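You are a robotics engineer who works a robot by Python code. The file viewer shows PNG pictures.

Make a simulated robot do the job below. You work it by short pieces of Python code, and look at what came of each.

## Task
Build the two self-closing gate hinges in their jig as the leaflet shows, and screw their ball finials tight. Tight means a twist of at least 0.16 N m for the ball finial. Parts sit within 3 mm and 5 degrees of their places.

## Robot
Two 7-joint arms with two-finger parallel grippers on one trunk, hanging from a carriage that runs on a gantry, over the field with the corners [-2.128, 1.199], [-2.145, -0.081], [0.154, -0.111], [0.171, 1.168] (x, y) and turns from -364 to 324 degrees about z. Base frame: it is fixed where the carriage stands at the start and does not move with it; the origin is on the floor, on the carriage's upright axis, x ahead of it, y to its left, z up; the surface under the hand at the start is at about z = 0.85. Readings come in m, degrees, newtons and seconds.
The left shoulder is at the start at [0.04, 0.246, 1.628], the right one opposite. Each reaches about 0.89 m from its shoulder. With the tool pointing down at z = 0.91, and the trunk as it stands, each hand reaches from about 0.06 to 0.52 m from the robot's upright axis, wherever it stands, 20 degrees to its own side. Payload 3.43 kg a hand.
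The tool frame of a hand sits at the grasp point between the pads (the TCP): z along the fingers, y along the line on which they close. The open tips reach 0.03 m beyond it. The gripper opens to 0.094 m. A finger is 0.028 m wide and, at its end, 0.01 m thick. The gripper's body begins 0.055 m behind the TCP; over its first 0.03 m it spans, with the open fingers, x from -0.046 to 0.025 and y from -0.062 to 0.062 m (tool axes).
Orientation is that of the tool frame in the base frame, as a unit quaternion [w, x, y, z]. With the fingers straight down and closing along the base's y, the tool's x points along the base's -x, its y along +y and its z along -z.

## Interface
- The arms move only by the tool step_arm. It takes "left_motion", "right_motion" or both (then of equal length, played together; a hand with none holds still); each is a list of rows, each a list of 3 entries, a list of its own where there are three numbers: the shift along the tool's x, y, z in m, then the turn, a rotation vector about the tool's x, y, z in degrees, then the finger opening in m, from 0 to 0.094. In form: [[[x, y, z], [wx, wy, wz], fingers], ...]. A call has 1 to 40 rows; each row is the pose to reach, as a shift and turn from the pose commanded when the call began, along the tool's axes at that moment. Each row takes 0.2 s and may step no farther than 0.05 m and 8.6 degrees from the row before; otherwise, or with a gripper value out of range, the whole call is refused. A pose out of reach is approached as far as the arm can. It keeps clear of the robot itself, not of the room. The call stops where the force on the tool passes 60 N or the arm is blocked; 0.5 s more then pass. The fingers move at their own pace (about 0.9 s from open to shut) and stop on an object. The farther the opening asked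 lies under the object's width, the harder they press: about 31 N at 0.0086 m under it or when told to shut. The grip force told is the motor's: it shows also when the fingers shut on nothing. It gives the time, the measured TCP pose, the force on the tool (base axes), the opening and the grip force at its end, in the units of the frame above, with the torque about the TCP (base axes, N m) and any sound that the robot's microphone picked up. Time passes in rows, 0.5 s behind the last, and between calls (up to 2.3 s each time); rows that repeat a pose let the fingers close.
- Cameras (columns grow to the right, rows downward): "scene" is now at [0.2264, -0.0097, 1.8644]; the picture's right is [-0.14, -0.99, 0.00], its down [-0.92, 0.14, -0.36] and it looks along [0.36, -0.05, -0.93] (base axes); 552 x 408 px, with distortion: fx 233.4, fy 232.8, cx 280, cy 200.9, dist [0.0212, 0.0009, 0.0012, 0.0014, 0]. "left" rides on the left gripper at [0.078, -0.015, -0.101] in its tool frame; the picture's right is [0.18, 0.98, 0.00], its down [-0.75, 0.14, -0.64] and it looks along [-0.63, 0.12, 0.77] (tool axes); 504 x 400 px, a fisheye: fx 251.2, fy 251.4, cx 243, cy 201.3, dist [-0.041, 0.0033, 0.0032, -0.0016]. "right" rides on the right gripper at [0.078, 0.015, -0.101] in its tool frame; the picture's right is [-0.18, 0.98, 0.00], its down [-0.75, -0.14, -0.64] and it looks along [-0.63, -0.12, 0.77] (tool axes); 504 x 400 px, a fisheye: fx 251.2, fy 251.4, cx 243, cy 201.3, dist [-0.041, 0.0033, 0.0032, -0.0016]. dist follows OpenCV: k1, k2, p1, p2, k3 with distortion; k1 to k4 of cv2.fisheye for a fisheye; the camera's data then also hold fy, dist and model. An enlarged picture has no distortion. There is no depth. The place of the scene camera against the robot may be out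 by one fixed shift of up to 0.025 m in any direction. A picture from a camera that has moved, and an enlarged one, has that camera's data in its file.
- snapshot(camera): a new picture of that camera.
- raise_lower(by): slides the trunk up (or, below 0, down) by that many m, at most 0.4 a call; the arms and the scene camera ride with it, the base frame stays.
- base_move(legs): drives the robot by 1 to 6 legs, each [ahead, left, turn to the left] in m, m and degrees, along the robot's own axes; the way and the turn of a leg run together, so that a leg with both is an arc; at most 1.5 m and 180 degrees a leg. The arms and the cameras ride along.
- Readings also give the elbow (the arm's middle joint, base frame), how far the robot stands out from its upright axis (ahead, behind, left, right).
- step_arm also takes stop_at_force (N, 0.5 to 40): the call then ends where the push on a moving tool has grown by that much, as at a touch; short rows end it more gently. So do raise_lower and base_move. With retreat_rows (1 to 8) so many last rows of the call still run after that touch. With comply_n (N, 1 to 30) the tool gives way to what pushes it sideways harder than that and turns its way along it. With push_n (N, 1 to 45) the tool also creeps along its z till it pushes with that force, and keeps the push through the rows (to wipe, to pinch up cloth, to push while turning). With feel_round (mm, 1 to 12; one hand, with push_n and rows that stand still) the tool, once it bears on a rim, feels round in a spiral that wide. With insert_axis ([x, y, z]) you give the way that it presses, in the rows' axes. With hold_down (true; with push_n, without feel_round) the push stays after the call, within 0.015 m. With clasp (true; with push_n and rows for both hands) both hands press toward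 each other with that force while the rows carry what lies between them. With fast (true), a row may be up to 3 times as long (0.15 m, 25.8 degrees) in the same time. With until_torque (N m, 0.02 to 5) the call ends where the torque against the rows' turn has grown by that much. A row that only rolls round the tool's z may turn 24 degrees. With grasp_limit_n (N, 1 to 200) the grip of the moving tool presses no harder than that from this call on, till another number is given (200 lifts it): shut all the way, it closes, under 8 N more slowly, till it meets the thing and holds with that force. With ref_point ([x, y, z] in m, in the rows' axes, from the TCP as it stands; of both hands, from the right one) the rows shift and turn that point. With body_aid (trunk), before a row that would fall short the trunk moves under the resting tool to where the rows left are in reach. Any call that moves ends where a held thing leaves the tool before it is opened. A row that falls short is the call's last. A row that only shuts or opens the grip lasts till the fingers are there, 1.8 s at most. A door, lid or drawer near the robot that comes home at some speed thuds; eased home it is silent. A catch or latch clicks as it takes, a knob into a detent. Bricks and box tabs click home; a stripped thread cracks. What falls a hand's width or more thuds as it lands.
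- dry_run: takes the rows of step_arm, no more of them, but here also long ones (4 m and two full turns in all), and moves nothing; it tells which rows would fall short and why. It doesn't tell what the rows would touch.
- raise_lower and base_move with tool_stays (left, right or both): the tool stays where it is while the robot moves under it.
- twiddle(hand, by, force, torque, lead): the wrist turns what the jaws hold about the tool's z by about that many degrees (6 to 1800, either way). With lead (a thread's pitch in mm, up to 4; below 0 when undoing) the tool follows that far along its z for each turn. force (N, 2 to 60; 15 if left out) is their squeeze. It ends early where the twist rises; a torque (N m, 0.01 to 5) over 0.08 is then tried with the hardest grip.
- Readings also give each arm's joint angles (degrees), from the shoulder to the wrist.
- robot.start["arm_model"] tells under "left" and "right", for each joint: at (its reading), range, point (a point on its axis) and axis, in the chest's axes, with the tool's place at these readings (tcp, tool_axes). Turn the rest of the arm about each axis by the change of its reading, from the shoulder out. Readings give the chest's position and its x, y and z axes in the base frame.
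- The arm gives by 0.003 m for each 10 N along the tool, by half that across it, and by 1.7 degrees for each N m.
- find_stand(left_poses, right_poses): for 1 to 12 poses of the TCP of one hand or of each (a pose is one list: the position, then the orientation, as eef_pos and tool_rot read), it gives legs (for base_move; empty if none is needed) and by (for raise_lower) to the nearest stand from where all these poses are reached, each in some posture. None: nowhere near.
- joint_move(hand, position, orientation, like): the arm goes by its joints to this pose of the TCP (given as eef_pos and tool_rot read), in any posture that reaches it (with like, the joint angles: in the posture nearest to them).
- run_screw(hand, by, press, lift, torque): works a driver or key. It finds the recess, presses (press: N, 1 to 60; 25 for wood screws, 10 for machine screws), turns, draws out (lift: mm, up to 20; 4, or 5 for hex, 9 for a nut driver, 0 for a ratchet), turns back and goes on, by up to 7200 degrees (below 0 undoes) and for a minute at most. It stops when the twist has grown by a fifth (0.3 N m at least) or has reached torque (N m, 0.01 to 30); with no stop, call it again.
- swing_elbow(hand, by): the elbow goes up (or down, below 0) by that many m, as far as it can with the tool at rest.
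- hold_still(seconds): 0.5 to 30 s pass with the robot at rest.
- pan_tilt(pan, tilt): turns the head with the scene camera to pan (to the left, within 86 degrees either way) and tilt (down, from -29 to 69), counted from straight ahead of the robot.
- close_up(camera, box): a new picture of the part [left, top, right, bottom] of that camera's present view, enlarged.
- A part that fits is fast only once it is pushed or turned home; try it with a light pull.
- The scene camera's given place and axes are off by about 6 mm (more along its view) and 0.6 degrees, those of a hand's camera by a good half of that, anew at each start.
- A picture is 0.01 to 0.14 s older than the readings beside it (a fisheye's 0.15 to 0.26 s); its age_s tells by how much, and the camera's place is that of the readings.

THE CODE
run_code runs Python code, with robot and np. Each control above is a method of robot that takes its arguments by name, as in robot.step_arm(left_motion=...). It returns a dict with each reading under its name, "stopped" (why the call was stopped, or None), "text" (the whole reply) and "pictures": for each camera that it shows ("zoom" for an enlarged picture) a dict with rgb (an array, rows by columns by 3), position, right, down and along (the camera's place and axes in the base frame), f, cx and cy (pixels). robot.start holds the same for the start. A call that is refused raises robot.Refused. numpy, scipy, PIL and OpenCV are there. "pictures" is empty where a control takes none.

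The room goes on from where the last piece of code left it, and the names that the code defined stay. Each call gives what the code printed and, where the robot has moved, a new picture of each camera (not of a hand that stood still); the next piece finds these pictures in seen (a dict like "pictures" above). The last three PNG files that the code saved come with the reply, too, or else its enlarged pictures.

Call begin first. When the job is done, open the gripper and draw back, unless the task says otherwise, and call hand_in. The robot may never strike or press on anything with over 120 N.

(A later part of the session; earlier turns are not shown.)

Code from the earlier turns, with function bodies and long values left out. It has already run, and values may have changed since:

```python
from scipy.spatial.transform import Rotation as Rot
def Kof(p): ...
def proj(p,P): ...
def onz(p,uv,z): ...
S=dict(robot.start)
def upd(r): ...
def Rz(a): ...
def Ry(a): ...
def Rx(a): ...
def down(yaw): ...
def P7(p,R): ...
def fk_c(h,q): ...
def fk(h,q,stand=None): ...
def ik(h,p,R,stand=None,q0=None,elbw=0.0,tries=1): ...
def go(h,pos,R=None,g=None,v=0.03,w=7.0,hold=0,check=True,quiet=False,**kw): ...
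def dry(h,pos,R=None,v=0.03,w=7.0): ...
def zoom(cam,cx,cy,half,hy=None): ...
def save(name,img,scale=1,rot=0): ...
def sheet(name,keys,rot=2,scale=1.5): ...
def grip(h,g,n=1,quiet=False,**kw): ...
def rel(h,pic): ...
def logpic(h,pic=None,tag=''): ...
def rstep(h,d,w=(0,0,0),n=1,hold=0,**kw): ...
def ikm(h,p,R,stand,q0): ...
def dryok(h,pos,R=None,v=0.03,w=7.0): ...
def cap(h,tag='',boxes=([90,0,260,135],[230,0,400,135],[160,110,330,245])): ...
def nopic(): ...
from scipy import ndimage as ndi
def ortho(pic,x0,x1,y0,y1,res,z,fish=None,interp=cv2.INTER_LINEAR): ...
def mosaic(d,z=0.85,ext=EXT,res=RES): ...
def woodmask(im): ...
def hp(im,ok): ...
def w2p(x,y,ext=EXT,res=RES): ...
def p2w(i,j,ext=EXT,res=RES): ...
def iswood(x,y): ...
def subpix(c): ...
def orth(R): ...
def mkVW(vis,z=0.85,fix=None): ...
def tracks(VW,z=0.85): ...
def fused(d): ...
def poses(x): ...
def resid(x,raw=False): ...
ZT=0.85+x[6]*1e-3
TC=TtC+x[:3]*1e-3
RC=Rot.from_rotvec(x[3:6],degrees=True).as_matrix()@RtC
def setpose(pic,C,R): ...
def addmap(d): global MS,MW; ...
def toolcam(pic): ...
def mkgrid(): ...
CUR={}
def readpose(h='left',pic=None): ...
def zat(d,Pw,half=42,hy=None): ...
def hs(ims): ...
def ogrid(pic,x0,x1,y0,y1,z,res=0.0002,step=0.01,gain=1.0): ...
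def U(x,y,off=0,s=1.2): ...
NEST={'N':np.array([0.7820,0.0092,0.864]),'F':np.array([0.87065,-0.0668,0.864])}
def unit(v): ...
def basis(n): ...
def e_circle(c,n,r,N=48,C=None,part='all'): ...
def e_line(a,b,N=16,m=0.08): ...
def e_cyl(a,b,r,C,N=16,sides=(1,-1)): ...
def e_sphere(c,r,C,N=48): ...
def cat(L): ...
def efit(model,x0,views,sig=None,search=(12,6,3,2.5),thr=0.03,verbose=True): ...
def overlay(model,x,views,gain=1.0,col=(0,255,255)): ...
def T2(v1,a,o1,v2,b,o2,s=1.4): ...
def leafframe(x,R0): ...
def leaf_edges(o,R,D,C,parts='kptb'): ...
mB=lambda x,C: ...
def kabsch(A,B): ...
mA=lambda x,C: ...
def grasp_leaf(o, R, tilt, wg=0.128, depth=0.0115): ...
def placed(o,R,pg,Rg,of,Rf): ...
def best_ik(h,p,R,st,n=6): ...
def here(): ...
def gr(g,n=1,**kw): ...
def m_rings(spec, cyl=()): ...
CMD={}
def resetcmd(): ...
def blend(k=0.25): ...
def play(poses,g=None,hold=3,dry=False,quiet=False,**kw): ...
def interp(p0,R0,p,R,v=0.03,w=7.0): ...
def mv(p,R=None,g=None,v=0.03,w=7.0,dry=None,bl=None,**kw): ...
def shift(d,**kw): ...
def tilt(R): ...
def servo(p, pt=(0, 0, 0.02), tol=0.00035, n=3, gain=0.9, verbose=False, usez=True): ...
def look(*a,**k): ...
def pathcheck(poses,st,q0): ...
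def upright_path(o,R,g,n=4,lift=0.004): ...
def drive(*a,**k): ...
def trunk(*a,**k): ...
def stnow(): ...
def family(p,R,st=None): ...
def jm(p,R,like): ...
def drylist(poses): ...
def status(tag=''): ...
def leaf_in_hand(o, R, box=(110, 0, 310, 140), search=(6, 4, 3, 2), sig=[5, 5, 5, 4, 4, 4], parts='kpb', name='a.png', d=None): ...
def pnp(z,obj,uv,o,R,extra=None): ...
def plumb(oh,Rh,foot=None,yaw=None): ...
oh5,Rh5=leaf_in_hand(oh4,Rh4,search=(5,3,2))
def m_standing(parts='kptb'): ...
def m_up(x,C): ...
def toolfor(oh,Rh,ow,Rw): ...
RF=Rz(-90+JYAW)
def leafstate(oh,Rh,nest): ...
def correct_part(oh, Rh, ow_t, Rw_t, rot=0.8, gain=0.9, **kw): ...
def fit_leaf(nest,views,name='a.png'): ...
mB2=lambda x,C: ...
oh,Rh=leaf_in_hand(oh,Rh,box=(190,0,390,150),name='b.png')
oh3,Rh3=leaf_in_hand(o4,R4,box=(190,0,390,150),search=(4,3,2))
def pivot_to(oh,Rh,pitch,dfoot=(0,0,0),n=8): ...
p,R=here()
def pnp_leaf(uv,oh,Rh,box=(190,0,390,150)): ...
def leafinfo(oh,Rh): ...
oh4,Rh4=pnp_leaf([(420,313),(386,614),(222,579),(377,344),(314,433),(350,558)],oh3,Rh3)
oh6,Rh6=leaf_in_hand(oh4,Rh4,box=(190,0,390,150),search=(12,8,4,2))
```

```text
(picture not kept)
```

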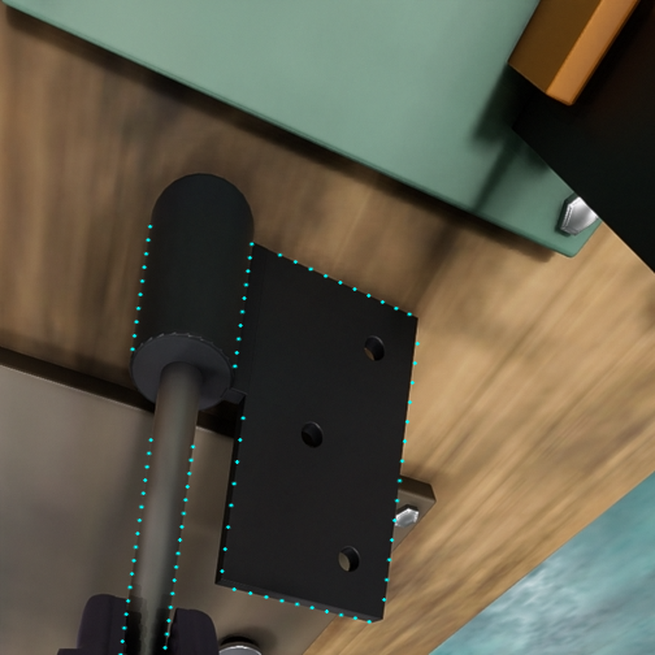

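```python
look()
play(pivot_to(oh6,Rh6,89.5,(-0.012,-0.016,0.003),n=14),dry=True)
oh7,Rh7=leaf_in_hand(oh6,Rh6,box=(190,0,390,150),search=(10,6,4,2))
ow,Rw=leafinfo(oh7,Rh7); print(Rw[:,2])
```

```text
look n 243 med 0.14 corr [ 0.85 -0.04  0.84 -0.05 -0.04  0.01] sig [0.04 0.03 0.03] p [ 0.804  -0.2261  0.9933] z [ 0.033  -0.3505 -0.936 ] yaw -85.69
pivot [ 0.802  -0.1914  0.8542]
mv F [-0.7, -0.7, -6.5] T [0.11, 0.14, 0.02] gap 0.0112 ff 31.1 p [0.7857, -0.1714, 0.9953] q [29, 89, -148, 88, 77, -2, 93] 
fit [ 92.68   0.1  107.91   0.36   0.13   0.46] sd [0.16 0.08 0.33 0.18 0.15 0.16] n 91 / 110 med px 0.23 inl 0.86
corner depth 8.7 at w 133.0 angle to tool z 49.4 foot [ 0.7882 -0.1917  0.8544] pitch 89.2 u [ 0.995 -0.104 -0.002] plate corner [ 0.8628 -0.1995  0.8543]
[ 0.0003 -0.0148  0.9999]
at 278 s; pictures: scene, left, z.png, a.png
```

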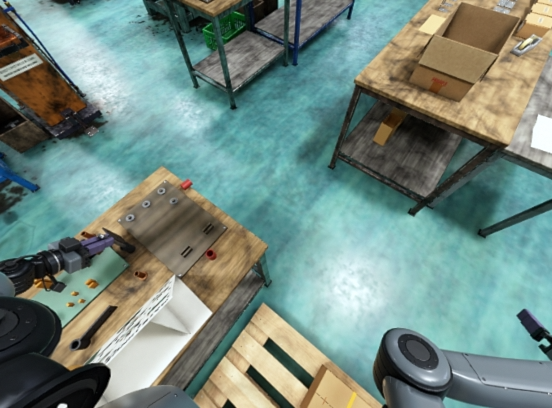

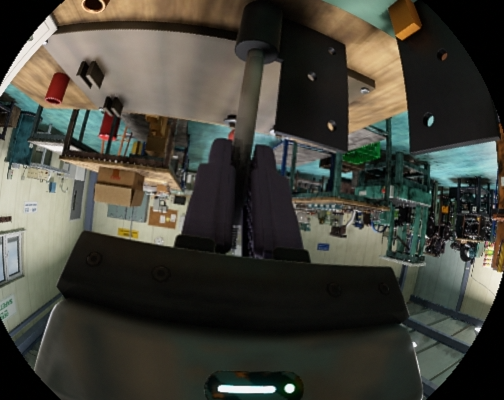

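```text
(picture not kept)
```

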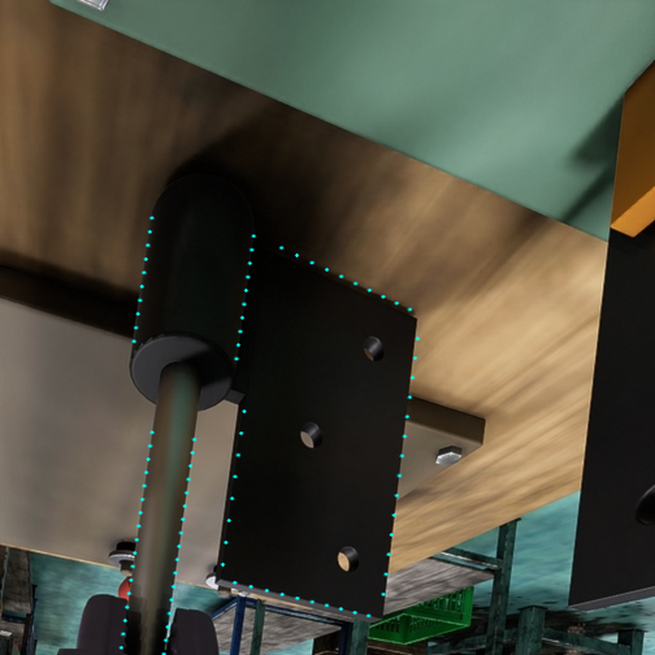

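```python
shift([0,0,-0.008],v=0.001,stop_at_force=6)
upd(robot.hold_still(seconds=0.6)); status()
oh8,Rh8=leaf_in_hand(oh7,Rh7,box=(190,0,390,150),search=(4,3,2))
ow,Rw=leafinfo(oh8,Rh8); print(Rw[:,2])
assert Rw[2,2]>np.cos(np.radians(1.5)) and abs(ow[2]-ZT)<0.0025
gr(0.015,n=2); gr(0.03)
oh9,Rh9=leaf_in_hand(oh8,Rh8,box=(190,0,390,150),search=(8,4,2))
oB2,RB2=leafinfo(oh9,Rh9); print(RB2[:,2])
```

```text
mv F [0.0, 0.5, -2.5] T [0.12, 0.09, 0.05] gap 0.0112 ff 31.1 p [0.7847, -0.1718, 0.9922] q [28, 90, -146, 89, 76, -2, 93] STOP stopped in row 7 (left hand): the force on the tool changed by as much as was asked; the comman
 F [0.5, 0.4, -2.6] T [0.12, 0.13, -0.01] gap 0.0112 ff 30.8 p [0.7846, -0.1718, 0.9922] q [28, 90, -146, 89, 76, -2, 92] 
fit [ 91.16  -0.   109.59  -0.43  -1.16  -0.5 ] sd [0.15 0.09 0.29 0.15 0.13 0.16] n 94 / 110 med px 0.19 inl 0.82
corner depth 9.1 at w 132.8 angle to tool z 48.3 foot [ 0.7874 -0.1936  0.851 ] pitch 89.7 u [ 0.996 -0.093  0.001] plate corner [ 0.862  -0.2006  0.851 ]
[-0.0006  0.0051  1.    ]
grip F [0.3, -0.1, 0.4] T [-0.01, -0.03, 0.0] gap 0.0154 ff 0.0 p [0.7847, -0.1712, 0.9914] q [28, 90, -146, 89, 76, -2, 92] 
grip F [0.8, 1.1, -0.6] T [-0.02, 0.01, 0.0] gap 0.0295 ff 0.0 p [0.7848, -0.1712, 0.9914] q [28, 90, -146, 89, 76, -2, 92] 
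fit [ 91.58   1.16 109.11   0.13   0.98  -0.01] sd [0.13 0.09 0.27 0.14 0.13 0.14] n 94 / 110 med px 0.15 inl 0.85
corner depth 7.5 at w 132.9 angle to tool z 49.2 foot [ 0.7881 -0.1927  0.8507] pitch 89.3 u [ 0.995 -0.096 -0.003] plate corner [ 0.8627 -0.1999  0.8504]
[ 0.0018 -0.0114  0.9999]
at 283 s; pictures: scene, left, a.png
```

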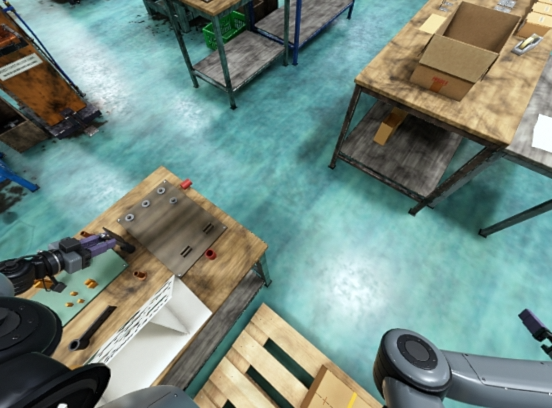

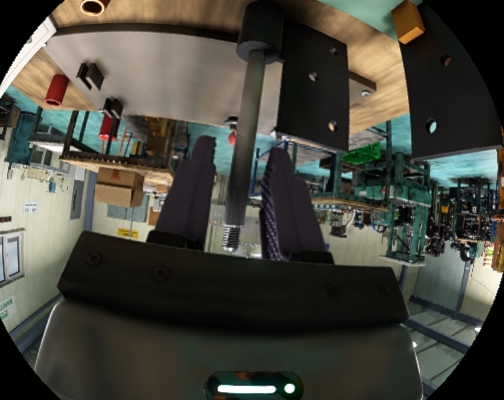

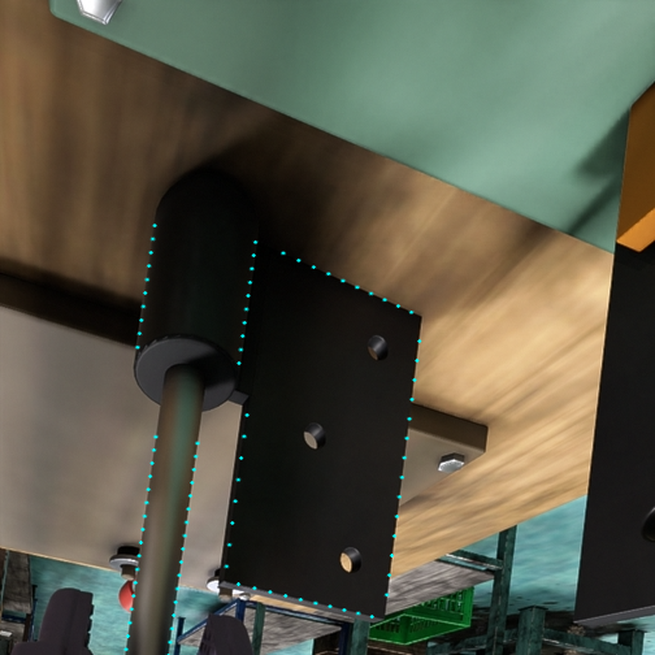

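```python
trunk(1.58,stop_at_force=4); assert not S['stopped']
mv([0.788,-0.1927,1.12],down(-95.5))
d=look(); zB1=zat(d,oB2+[0.02,0,0.11],75)
mv([0.788,-0.1927,1.065],down(-95.5),bl=True); d=look(); zB2=zat(d,oB2+[0.015,0,0.11],80)
xu=efit(m_up,[788,-192.7,851.7,-5.5,0,0,44.5,171.5,4.02,14.03],[zB1,zB2],sig=[3,3,1,3,.05,.05,.5,1,.02,.05],search=(8,4,2,2)); save('a.png',overlay(m_up,xu,[zB1,zB2],gain=1.3),1.2)
```

```text
chest [0.1558, -0.1, 1.5819]
trunk F [-0.3, 0.0, -0.5] T [0.03, 0.0, 0.0] gap 0.0295 ff 0.0 p [0.7838, -0.1722, 1.1235] q [29, 89, -148, 89, 77, -3, 93] 
mv F [-0.2, -0.1, -0.4] T [-0.02, 0.04, -0.01] gap 0.0295 ff 0.1 p [0.7893, -0.1918, 1.1204] q [21, 108, -90, 104, -20, 3, 82] 
look n 406 med 0.10 corr [-0.44  0.38  0.51  0.01  0.    0.01] sig [0.05 0.06 0.03] p [ 0.7888 -0.1915  1.1213] z [ 0.001  -0.0056 -1.    ] yaw -95.33
mv F [0.3, 0.4, -0.5] T [0.02, 0.01, 0.0] gap 0.0295 ff 0.1 p [0.7891, -0.192, 1.0649] q [20, 99, -92, 96, -18, 2, 82] 
look n 330 med 0.09 corr [-0.66 -0.44  0.77 -0.42 -0.32 -0.04] sig [0.05 0.07 0.03] p [ 0.7888 -0.1924  1.0661] z [ 0.0005 -0.0047 -1.    ] yaw -95.31
fit [ 788.06 -193.91  850.68   -5.51    0.06    0.07   44.05  173.23    3.98   14.02] sd [0.05 0.1  0.24 0.07 0.03 0.02 0.36 0.2  0.02 0.04] n 316 / 336 med px 0.19 inl 0.92
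at 295 s; pictures: scene, right, left, z.png, a.png
```

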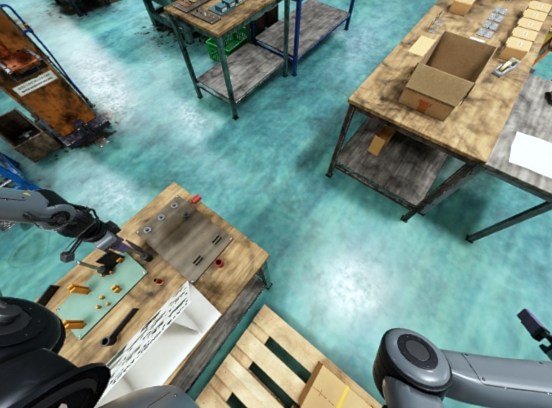

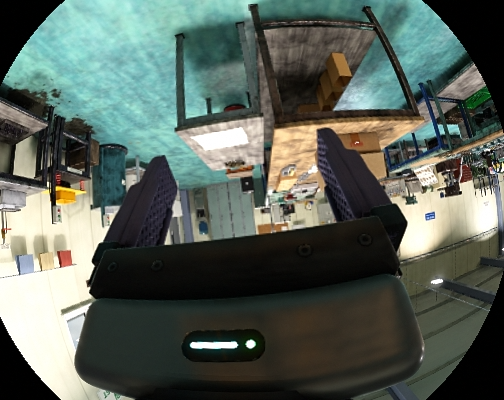

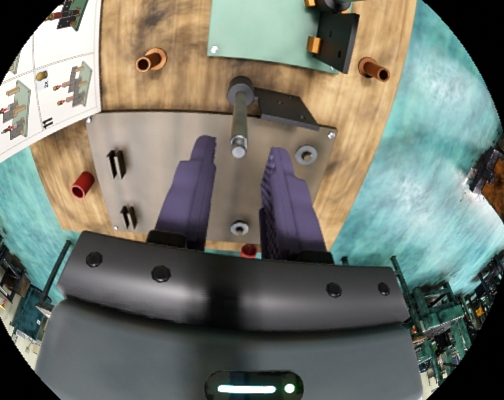

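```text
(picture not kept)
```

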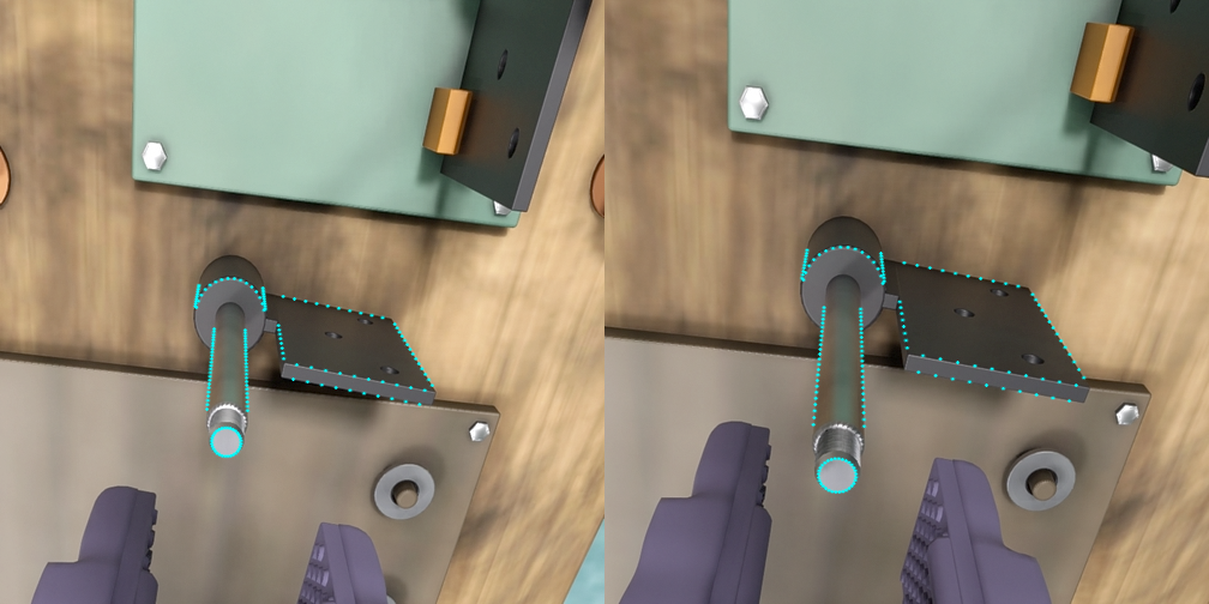

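```python
pa=np.array(xu[:2])*1e-3
servo([*pa,1.038],n=2)
shift([0,0,-0.05],v=0.006,stop_at_force=3); assert not S['stopped']
servo([*pa,0.984],n=2)
shift([0,0,-0.005],v=0.003,stop_at_force=3); assert not S['stopped']
gr(0.0,grasp_limit_n=8); gr(0.0,grasp_limit_n=200,n=2)
d=look(); 
ow=np.array([*pa,0.8515]); Rw=Rz(xu[3])
ohB=d['R'].T@(ow-d['p']); RhB=d['R'].T@Rw; print(ohB*1e3)
shift([0,0,0.02],v=0.004)
ohB2,RhB2=leaf_in_hand(ohB,RhB,box=(190,40,350,170),search=(5,3,2),sig=[3,3,.5,.3,.3,3],parts='kb')
```

```text
err [-0.75 -1.38 -8.14] z [ 0.0005 -0.0047 -1.    ] n 330
  err [-0.    0.29 -0.26] z [-0.0046  0.001  -1.    ] n 336
mv F [0.2, -0.3, 0.4] T [-0.02, 0.03, 0.0] gap 0.0295 ff 0.1 p [0.7872, -0.1938, 1.0084] q [18, 89, -94, 87, -14, 2, 82] 
  err [ 0.97 -0.82 -3.91] z [-0.0046  0.0015 -1.    ] n 281
  err [ 0.48  0.14 -1.02] z [-0.0046  0.0008 -1.    ] n 275
  err [-0.23  0.18 -0.29] z [-0.0043  0.0013 -1.    ] n 275
mv F [-0.2, -0.2, -0.3] T [0.0, 0.01, 0.03] gap 0.0295 ff 0.1 p [0.7889, -0.1942, 0.9975] q [17, 88, -94, 85, -14, 3, 82] 
grip F [-0.7, -1.0, 0.5] T [-0.04, -0.14, 0.02] gap 0.0119 ff 12.2 p [0.7885, -0.1934, 0.9978] q [17, 88, -94, 85, -13, 2, 82] 
grip F [0.3, 0.5, -0.2] T [0.01, 0.01, -0.04] gap 0.0119 ff 31.0 p [0.7885, -0.1934, 0.9978] q [17, 88, -94, 85, -13, 2, 82] 
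look n 268 med 0.07 corr [-0.55  0.02  0.87 -0.06  0.04 -0.03] sig [0.04 0.06 0.02] p [ 0.7888 -0.1936  0.9986] z [ 0.0005  0.0001 -1.    ] yaw -95.33
[ -0.3961  -0.7483 147.1255]
mv F [-0.2, 0.2, -5.6] T [0.01, 0.09, 0.03] gap 0.0119 ff 31.2 p [0.7893, -0.1927, 1.0191] q [18, 91, -93, 89, -15, 2, 82] 
fit [ -0.63  -0.06 147.44   0.01   0.11  -0.35] sd [0.15 0.08 0.22 0.11 0.05 0.13] n 57 / 62 med px 0.09 inl 0.82
at 306 s; pictures: scene, left, z.png, a.png
```

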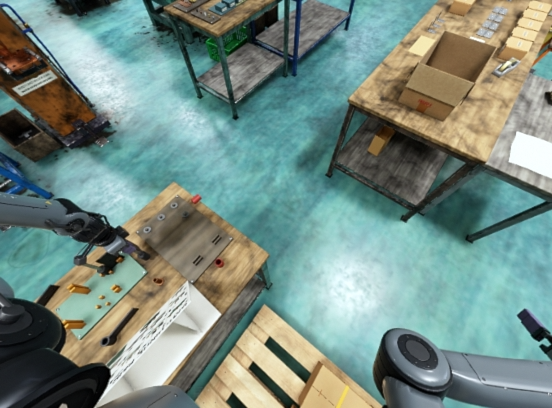

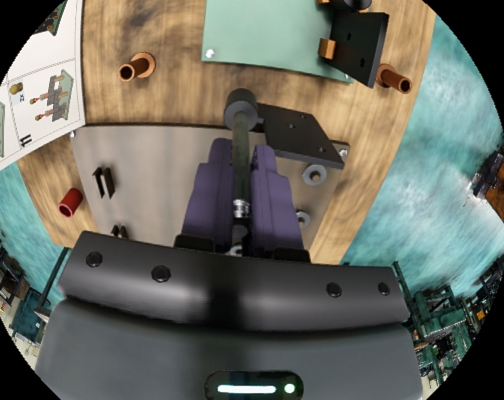

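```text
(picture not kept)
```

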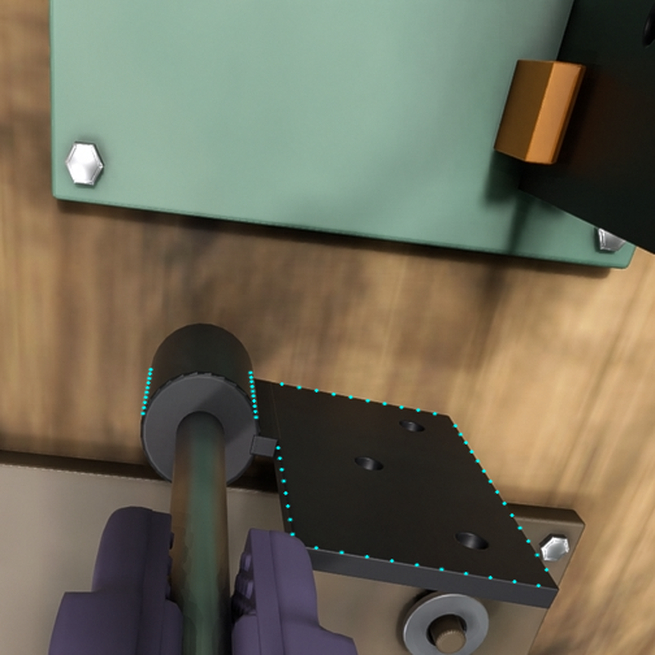

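```python
shift([0,0,0.05])
mv(*toolfor(ohB2,RhB2,[0.782,-0.19,0.922],RF),v=0.02,w=5)
r=upd(robot.base_move(legs=[[0,0,18]],tool_stays='left')); status('turn'); resetcmd(); print(S['robot x, y, heading']); assert not S['stopped']
mv(*toolfor(ohB2,RhB2,NEST['N']+[0,0,0.058],RF),v=0.02,w=5)
mv(*toolfor(ohB2,RhB2,NEST['N']+[0,0,0.036],RF),v=0.01,bl=True)
ohB3,RhB3=leaf_in_hand(ohB2,RhB2,box=(190,40,350,170),search=(4,3,2),sig=[3,3,.5,.3,.3,3],parts='kb')
ow,Rw=leafstate(ohB3,RhB3,NEST['N'])
correct_part(ohB3,RhB3,NEST['N']+[0,0,0.032],RF,v=0.003); ow,Rw=leafstate(ohB3,RhB3,NEST['N'])
for i in range(3):
    if np.linalg.norm((ow-NEST['N'])[:2])>0.0005:
        correct_part(ohB3,RhB3,[*NEST['N'][:2],ow[2]-0.001],RF,rot=0); ow,Rw=leafstate(ohB3,RhB3,NEST['N'])
```

```text
mv F [0.2, 0.6, -4.9] T [0.0, 0.11, 0.01] gap 0.0119 ff 30.9 p [0.7872, -0.1941, 1.069] q [18, 99, -91, 97, -18, 2, 82] 
mv F [-0.7, -0.2, -5.4] T [0.12, -0.01, -0.01] gap 0.0119 ff 30.7 p [0.7829, -0.1891, 1.0691] q [10, 100, -84, 98, -16, 2, -2] 
turn F [0.9, 0.2, -6.0] T [0.08, 0.01, 0.03] gap 0.0119 ff 31.5 p [0.7841, -0.1906, 1.071] q [24, 82, -63, 90, -50, -7, -17] 
[0.1531, -0.0973, -70.2]
mv F [0.6, -0.1, -5.7] T [0.1, -0.01, 0.0] gap 0.0119 ff 31.0 p [0.7815, 0.0071, 1.0689] q [6, 100, -81, 98, -14, 2, -20] 
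mv F [-0.5, -0.5, -6.6] T [0.08, 0.03, -0.01] gap 0.0119 ff 31.3 p [0.7819, 0.0103, 1.0466] q [5, 96, -82, 95, -14, 2, -20] 
fit [ -0.56  -0.24 147.21   0.15   0.14  -0.02] sd [0.15 0.07 0.21 0.09 0.06 0.11] n 61 / 62 med px 0.10 inl 0.87
foot [-0.2  -0.23 35.83] axis [-0.0047 -0.0021  1.    ] yaw err -0.10 fork pt [-0.31 -0.23 35.7 ] n 425
foot [ 0.98  0.91 32.27] axis [-0.0046 -0.002   1.    ] yaw err -0.10 fork pt [ 0.88  0.91 32.15] n 422
foot [-0.22  0.13 31.31] axis [-0.0046 -0.0019  1.    ] yaw err -0.10 fork pt [-0.33  0.13 31.2 ] n 415
at 321 s; pictures: scene, right, left, a.png, z.png
```

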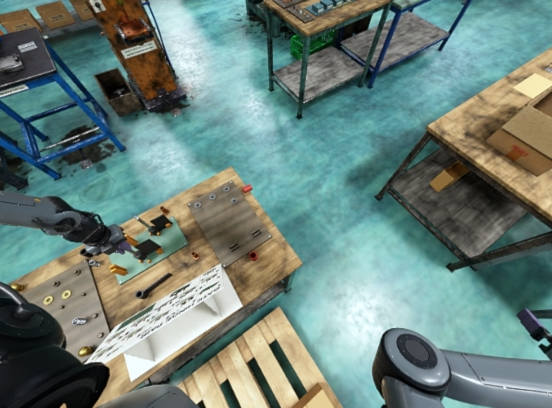

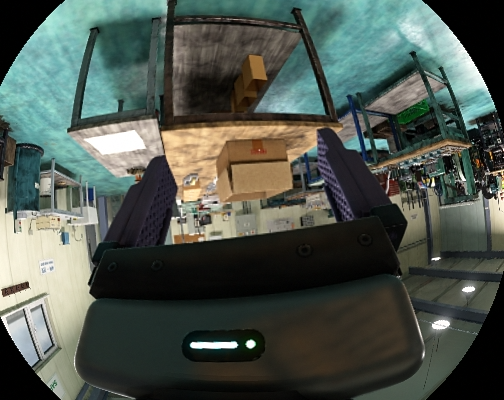

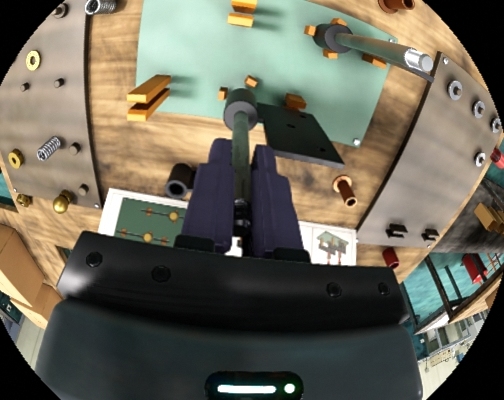

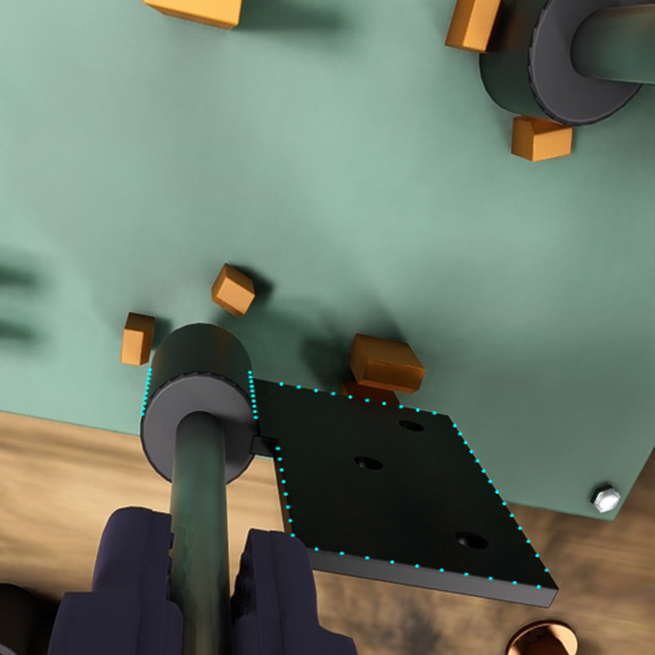

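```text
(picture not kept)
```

```python
shift([0,0,-0.012],v=0.002,stop_at_force=4); ow,Rw=leafstate(ohB3,RhB3,NEST['N']); assert not S['stopped']
e=(NEST['N']-ow)*0.6; shift([e[0],e[1],-0.024],v=0.002,stop_at_force=6); upd(robot.hold_still(seconds=0.6)); status(); ow,Rw=leafstate(ohB3,RhB3,NEST['N'])
_=leaf_in_hand(ohB3,RhB3,box=(190,40,350,170),search=(4,3,2),sig=[3,3,.5,.3,.3,3],parts='kb')
```

```text
mv F [0.0, -0.4, -5.5] T [0.14, 0.05, 0.01] gap 0.0119 ff 31.5 p [0.7813, 0.0099, 1.0301] q [5, 93, -82, 92, -13, 2, -21] 
foot [-0.1  -0.3  19.29] axis [-0.0036 -0.0018  1.    ] yaw err -0.12 fork pt [-0.22 -0.29 19.19] n 409
mv F [-0.3, -1.0, -5.7] T [0.11, 0.04, 0.01] gap 0.0119 ff 31.6 p [0.7819, 0.0096, 1.0096] q [5, 90, -82, 88, -13, 2, -21] STOP stopped in row 13 (left hand): the force on the tool changed by as much as was asked; the comma
 F [-0.3, -0.9, -6.1] T [0.11, 0.03, 0.02] gap 0.0119 ff 31.3 p [0.7819, 0.0095, 1.0096] q [5, 90, -82, 88, -13, 2, -21] 
foot [ 0.    0.45 -0.55] axis [-0.0021 -0.0026  1.    ] yaw err -0.10 fork pt [-0.1   0.45 -0.7 ] n 379
fit [ -0.46  -0.4  147.11   0.09   0.03   0.15] sd [0.22 0.09 0.27 0.1  0.12 0.13] n 56 / 62 med px 0.22 inl 0.75
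at 327 s; pictures: scene, left, z.png, a.png
```

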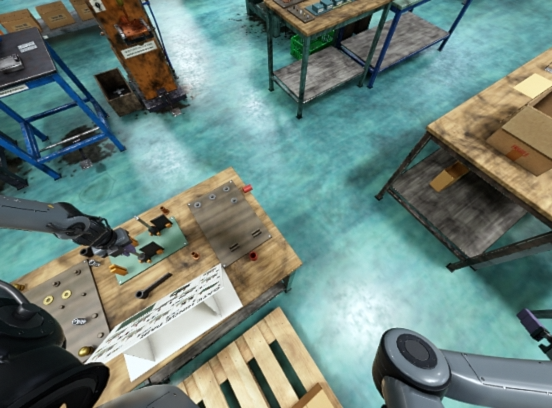

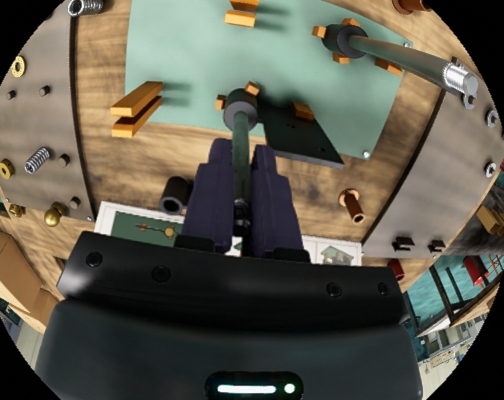

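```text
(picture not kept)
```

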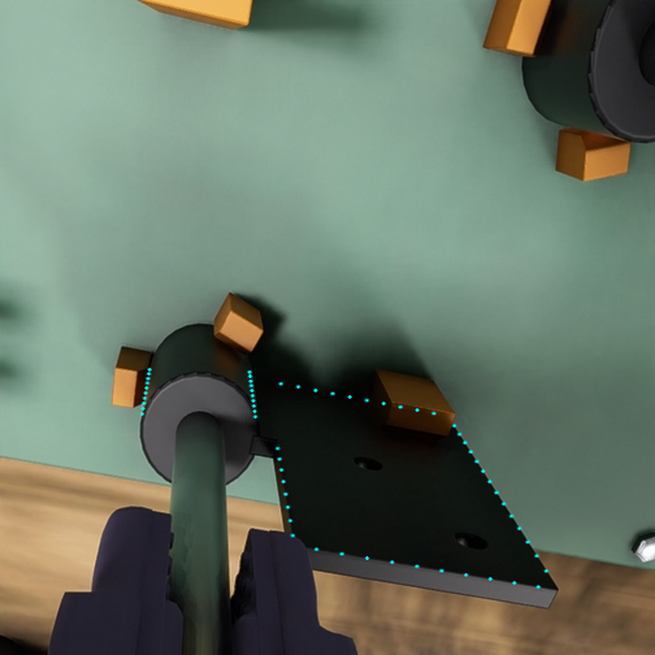

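```python
gr(0.016,n=2); gr(0.034)
shift([0,0,0.07],v=0.008)
d=look(); z1=zat(d,NEST['N']+[0,-0.015,0.11],75)
mv([*NEST['N'][:2],1.09],down(-100)); d=look(); z2=zat(d,NEST['N']+[0,-0.015,0.11],75)
tipN,xN=fit_leaf(NEST['N'],[z1,z2])
```

```text
grip F [-0.2, -0.2, 0.3] T [0.03, -0.01, -0.02] gap 0.0158 ff 0.1 p [0.7833, 0.0091, 1.011] q [5, 90, -82, 88, -13, 2, -21] 
grip F [-0.4, -0.8, 0.2] T [-0.03, 0.0, 0.02] gap 0.0335 ff 0.0 p [0.7833, 0.0092, 1.011] q [5, 90, -82, 88, -13, 2, -21] 
mv F [0.4, 0.3, -0.6] T [0.0, -0.01, -0.02] gap 0.0335 ff 0.0 p [0.7819, 0.0109, 1.0797] q [5, 101, -81, 100, -14, 2, -20] 
look n 504 med 0.13 corr [ 0.01 -0.34  0.43  0.08 -0.01  0.  ] sig [0.05 0.04 0.02] p [0.7834 0.009  1.0798] z [-0.0019 -0.0007 -1.    ] yaw 178.98
mv F [-0.4, -0.3, -0.2] T [-0.01, 0.01, -0.03] gap 0.0335 ff 0.2 p [0.7823, 0.0087, 1.0892] q [12, 103, -86, 101, -16, 2, 60] 
look n 416 med 0.12 corr [ 0.69  0.74  0.14  0.01 -0.08  0.09] sig [0.06 0.07 0.02] p [0.7836 0.0088 1.09  ] z [-0.0029 -0.0009 -1.    ] yaw -99.91
fit [781.93   8.87 864.68 -90.85   0.15  -0.01  43.99 171.12   3.99  14.02] sd [0.06 0.06 0.18 0.05 0.03 0.02 0.39 0.2  0.02 0.04] n 300 / 336 med px 0.41 inl 0.76
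tip [ 781.8849    8.4305 1035.795 ] knuckle top 908.6653007968445
at 335 s; pictures: scene, left, z.png, a.png
```

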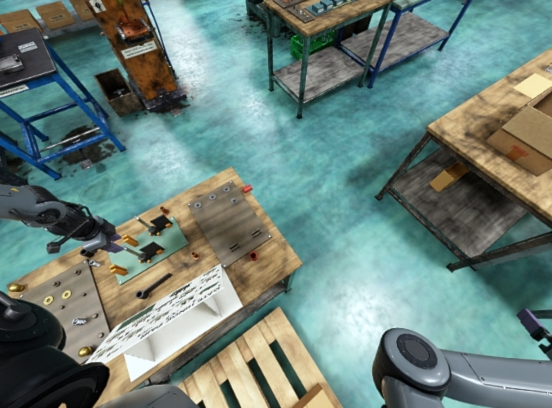

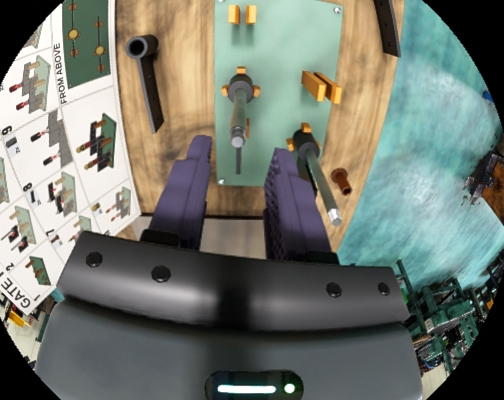

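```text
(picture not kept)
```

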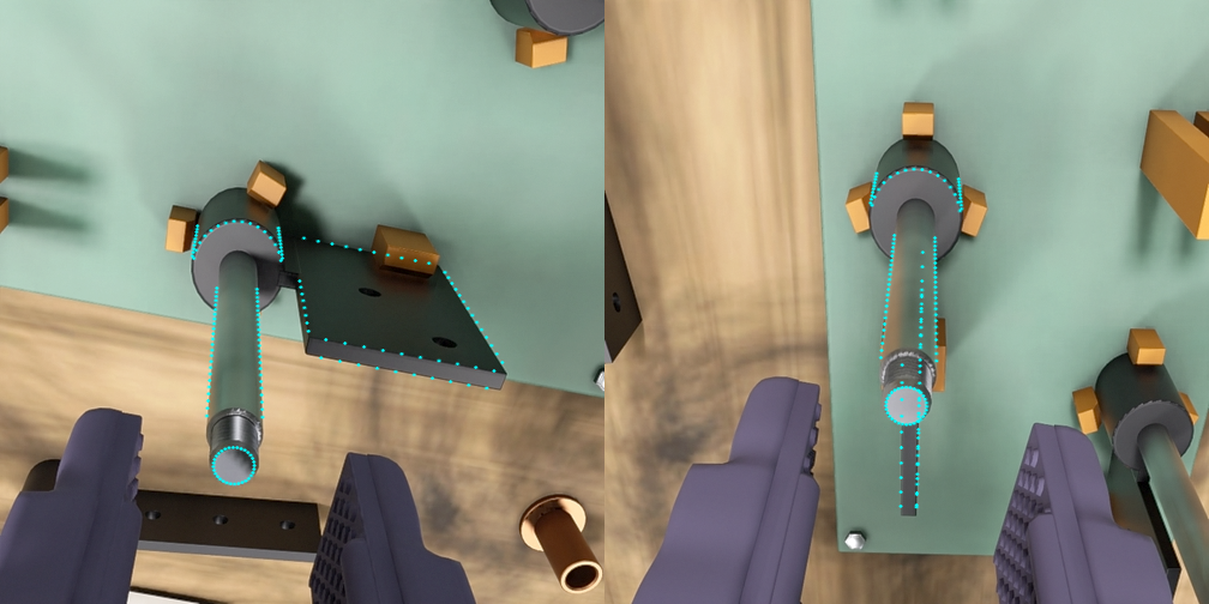

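```python
TIP={'N':np.array([0.7819,0.0085,1.0361]),'F':np.array([0.8706,-0.0666,1.0361])}
mv([0.80,-0.15,1.15],down(-90),g=0.042)
drive(0.152,-0.098,-82); assert not S['stopped']
mv([0.83,-0.33,1.13],down(-90))
trunk(1.45); assert not S['stopped']
mv([0.84,-0.36,1.0],down(-90),bl=True); d1=look()
WP=np.array([[0.880,-0.275,0.873],[0.882,-0.347,0.873],[0.880,-0.42,0.873],[0.806,-0.42,0.873]])
Wv1=[zat(d1,w,42) for w in WP]
mv([0.84,-0.36,1.0],down(180)); d2=look(); Wv2=[zat(d2,w,42) for w in WP]
save('a.png',np.vstack([hs([v['rgb'] for v in Wv1]),hs([v['rgb'] for v in Wv2])]),0.7)
```

```text
mv F [0.6, 0.5, 0.3] T [0.01, -0.01, 0.0] gap 0.0419 ff 0.1 p [0.8006, -0.1505, 1.1486] q [22, 97, -62, 101, -49, -1, 76] 
stand [0.1569, -0.0984, -81.6] [0.1549, -0.099, 1.584]
drive F [-0.3, -0.5, 0.2] T [0.0, -0.01, 0.0] gap 0.0419 ff 0.1 p [0.7786, -0.2753, 1.1481] q [22, 97, -62, 101, -49, -1, 76] 
mv F [0.0, 0.0, 0.7] T [0.01, 0.0, 0.01] gap 0.0419 ff 0.1 p [0.8291, -0.331, 1.1305] q [27, 84, -56, 80, -61, -1, 76] 
chest [0.1553, -0.1011, 1.4494]
trunk F [-0.5, 0.0, -0.9] T [0.03, 0.03, -0.01] gap 0.0419 ff 0.2 p [0.8294, -0.3307, 0.9958] q [28, 84, -56, 80, -61, -1, 76] 
mv F [-0.9, 0.1, 0.9] T [-0.04, 0.02, 0.01] gap 0.0419 ff 0.0 p [0.8389, -0.3584, 0.9987] q [32, 78, -55, 73, -67, -3, 72] 
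look n 179 med 0.10 corr [-0.29  0.57  0.81 -0.13  0.01 -0.03] sig [0.06 0.05 0.05] p [ 0.8388 -0.3581  0.9995] z [ 0.0028  0.0022 -1.    ] yaw -89.85
mv F [0.1, -0.4, 1.0] T [-0.01, 0.0, 0.01] gap 0.0419 ff 0.1 p [0.8399, -0.3587, 0.9999] q [37, 79, -61, 73, -66, -2, -17] 
look n 214 med 0.10 corr [ 0.3   0.77  0.59  0.01 -0.08  0.02] sig [0.06 0.03 0.04] p [ 0.84   -0.3584  1.0001] z [ 0.0016  0.0046 -1.    ] yaw -179.67
at 346 s; pictures: scene, right, left, z.png, a.png
```

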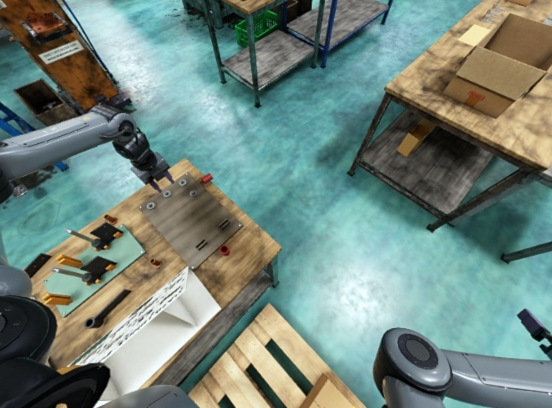

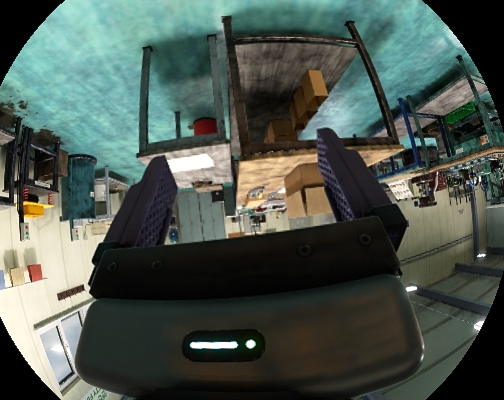

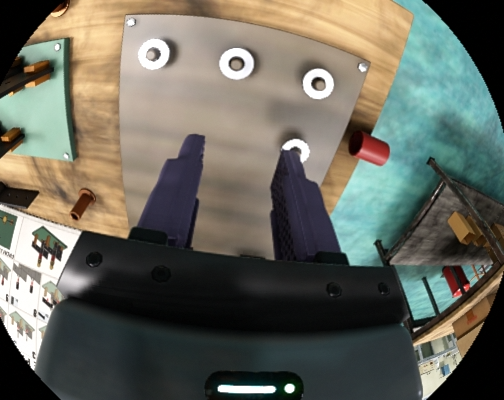

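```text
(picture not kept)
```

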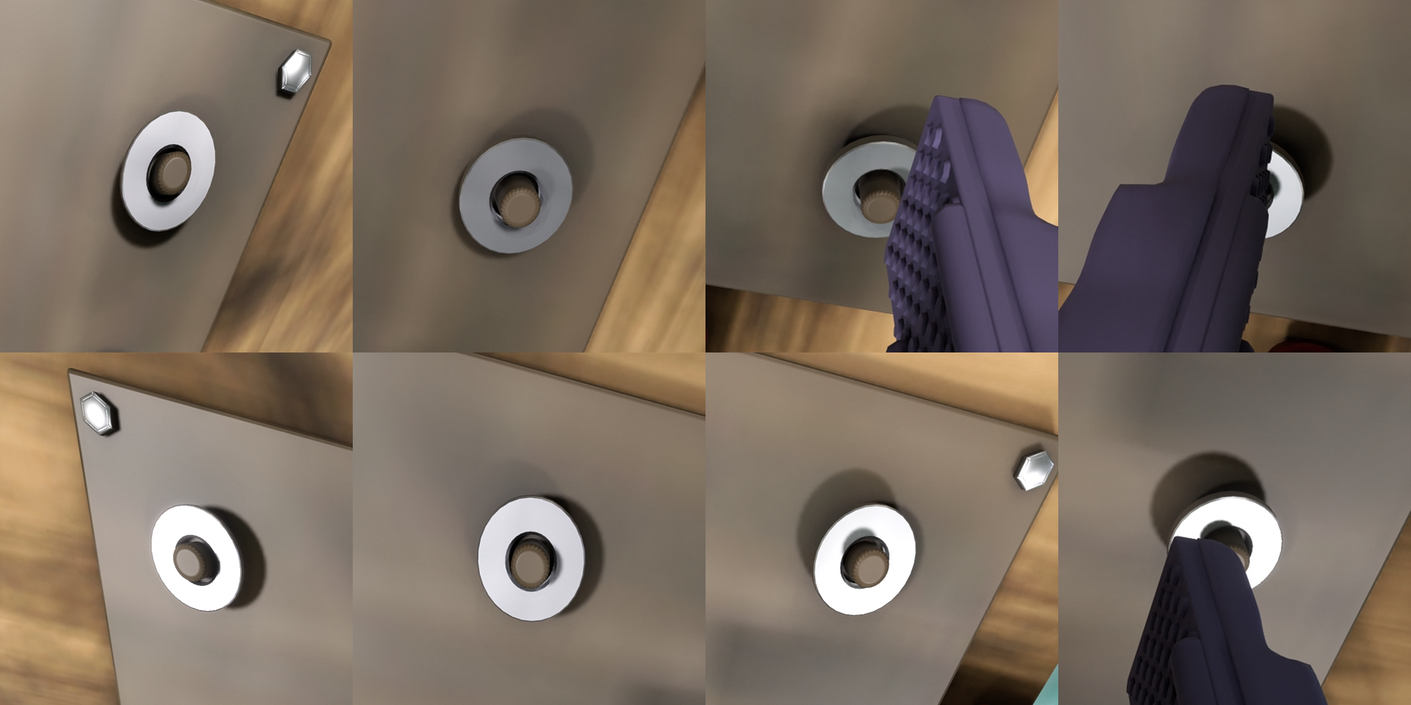

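```python
mw=m_rings([lambda x:(0,x[3],'all')])
def blobcentre(v,z,thr=None):
    g=v['rgb'].astype(int); m=(g[...,2]-g[...,0]>0)|(g.min(2)>225); m=ndi.binary_fill_holes(ndi.binary_opening(m,iterations=2)); l,n=ndi.label(m)
    best=max(range(1,n+1),key=lambda k:(l==k).sum()); ii,jj=np.nonzero(l==best); Pw=onz(v,np.c_[jj,ii][::7],z); return (Pw.max(0)+Pw.min(0))/2
XW=[]; ims=[]
for k in(0,1):
    c=blobcentre(Wv2[k],0.873); x=efit(mw,[*c*1e3,14],[Wv1[k],Wv2[k]],search=(14,7,3,2)); XW.append(x); ims.append(overlay(mw,x,[Wv1[k],Wv2[k]]))
c=blobcentre(Wv2[2],XW[0][2]*1e-3); XW.append(efit(mw,[*c*1e3,XW[0][3]],[Wv2[2]],sig=[5,5,.1,.02],search=(8,3,2)))
save('a.png',hs(ims),0.8)
mwi=m_rings([lambda x:(0,x[3],'near')]); print(efit(mwi,[*XW[1][:3],6.7],[Wv1[1],Wv2[1]],sig=[.01,.01,.01,2],search=(5,3,2)))
```

```text
fit [ 882.5  -271.45  875.78   14.64] sd [0.02 0.03 0.09 0.02] n 96 / 96 med px 0.37 inl 0.91
fit [ 881.52 -346.13  874.93   14.8 ] sd [0.02 0.02 0.07 0.02] n 95 / 96 med px 0.31 inl 0.81
fit [ 880.36 -420.91  875.73   14.61] sd [0.03 0.04 0.1  0.01] n 48 / 48 med px 0.15 inl 0.88
fit [ 881.52 -346.12  874.93    6.9 ] sd [0.01 0.01 0.01 0.02] n 48 / 48 med px 0.28 inl 0.90
[ 881.5211 -346.1237  874.9305    6.8982]
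at 346 s; pictures: a.png
```

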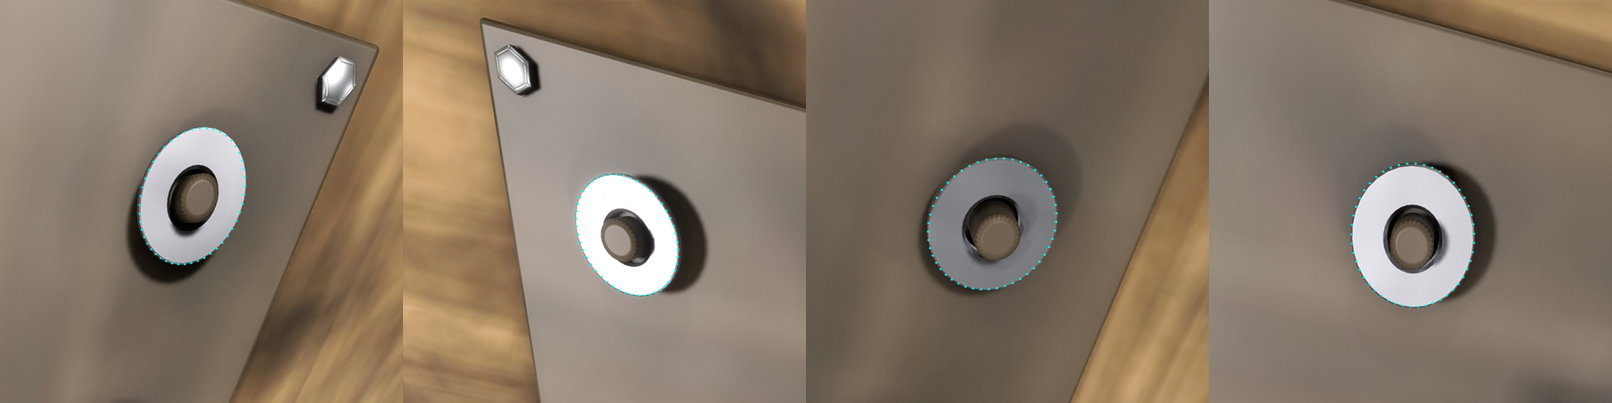

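```python
def pick(c,ztcp,yaw,opening,force,hover=0.03,lift=0.025,refit=None,guard=3):
    c=np.array(c[:2],float)
    mv([*c,max(ztcp+hover+0.03,min(CMD['p'][2],ztcp+0.12))],down(yaw),g=opening,quiet=True)
    mv([*c,ztcp+hover],down(yaw),bl=True,v=0.015,quiet=True)
    if refit is not None: c=refit(look(verbose=False),c)
    servo([*c,ztcp+hover-0.02],n=1,tol=0.0007)
    shift([0,0,-(hover-0.005)],v=0.005,stop_at_force=guard,quiet=True); assert not S['stopped']
    servo([*c,ztcp+0.005-0.02],n=2,tol=0.0004)
    shift([0,0,ztcp-CUR['p'][2]],v=0.002,stop_at_force=guard,quiet=True)
    gr(0.0,grasp_limit_n=force,n=2)
    d=look(); G=dict(p=d['p'],R=d['R'],c=c,gap=S['left_finger_gap'])
    if lift: shift([0,0,lift],v=0.005)
    return G
def tool_zoom(c,half=48):
    t=setpose(dict(CUR),TC,RC); u=proj(t,c); return setpose(dict(zoom('left',u[0],u[1],half)),TC,RC)
def ring_model(rings,cyls=()):
    # x = centre of the top face (tool frame, mm), lean about tool x and y (deg); heights run downward (along +z of the tool)
    def m(x,C):
        c=np.array(x[:3])*1e-3; n=Rx(x[3])@Ry(x[4])@np.array([0,0,1.]); L=[]
        for h,r,part,*lim in rings:
            Pp,T=e_circle(c+n*h*1e-3,n,r*1e-3,64,C,part)
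            if lim:
                k=np.abs(T[:,1])>lim[0]; k=np.argsort(-np.abs(T[:,1]),kind='stable')[:int(len(T)*lim[0])] if False else slice(int(len(T)*(0.5-lim[0]/2)),int(len(T)*(0.5+lim[0]/2)))
                Pp,T=Pp[k],T[k]
            L.append((Pp,T))
        for h0,h1,r in cyls: L.append(e_cyl(c+n*h0*1e-3,c+n*h1*1e-3,r*1e-3,C,10))
        return cat(L)
    return m
def inhand(model,top_tool,half=48,sig=[2,.5,.6,.3,1.5],search=(8,4,2,2),gain=1.0,zc=None,name='a.png',x0=None):
    z=tool_zoom(top_tool if zc is None else zc,half); x=efit(model,[*np.array(top_tool)*1e3,0,0] if x0 is None else x0,[z],sig=sig,search=search); save(name,overlay(model,x,[z],gain),1.2); return x
M_WASH=ring_model([(0,14.65,'near',0.7),(0,14.65,'far',0.6),(0,6.9,'near'),(0,6.9,'far')])
G=pick([0.8825,-0.27145],0.8966,-90,0.042,12)
tt=G['R'].T@(np.array([*G['c'],0.8756])-G['p']); print(tt*1e3)
xh=inhand(M_WASH,tt)
```

```text
err [-0.59 -1.2  -0.99] z [-0.0034  0.002  -1.    ] n 79
  err [0.25 0.34 0.31] z [-0.0039  0.0022 -1.    ] n 78
  err [0.71 0.16 0.63] z [-0.0035  0.0015 -1.    ] n 58
  err [-0.11  0.76 -0.47] z [-0.0033  0.0024 -1.    ] n 58
  err [ 0.97 -0.41  0.89] z [-0.0032  0.0013 -1.    ] n 63
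grip F [-1.0, 0.4, 0.2] T [0.0, -0.03, -0.01] gap 0.0294 ff 10.8 p [0.8818, -0.2715, 0.896] q [26, 75, -68, 58, -47, 9, 65] 
look n 58 med 0.06 corr [-0.94  0.54  0.46 -0.05 -0.03  0.04] sig [0.08 0.06 0.07] p [ 0.8816 -0.2708  0.8966] z [-0.0033  0.0013 -1.    ] yaw -89.98
mv F [-0.5, -1.2, 0.1] T [0.0, 0.03, 0.02] gap 0.0294 ff 10.7 p [0.8814, -0.2711, 0.9208] q [25, 79, -67, 64, -48, 8, 67] 
[-0.658   0.9602 20.9874]
fit [ 0.03  0.47 20.11  0.3   0.97] sd [0.21 0.04 0.34 0.21 0.31] n 90 / 106 med px 0.55 inl 0.69
at 360 s; pictures: scene, left, z.png, a.png
```

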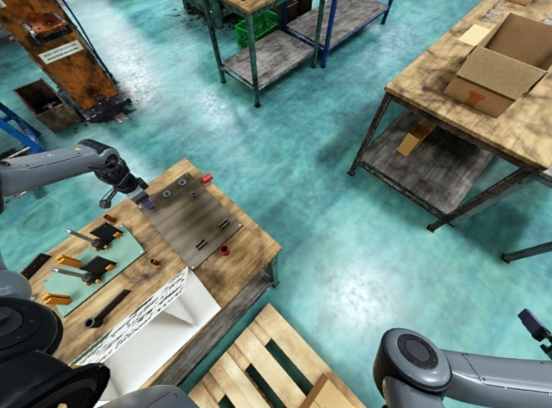

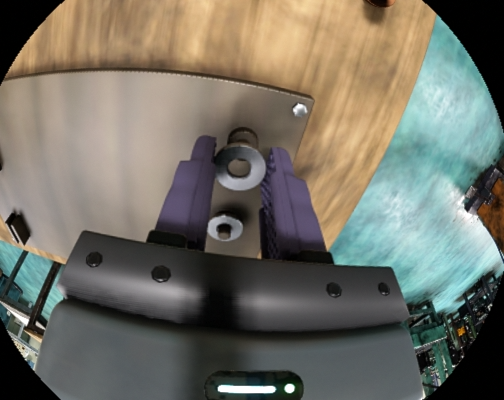

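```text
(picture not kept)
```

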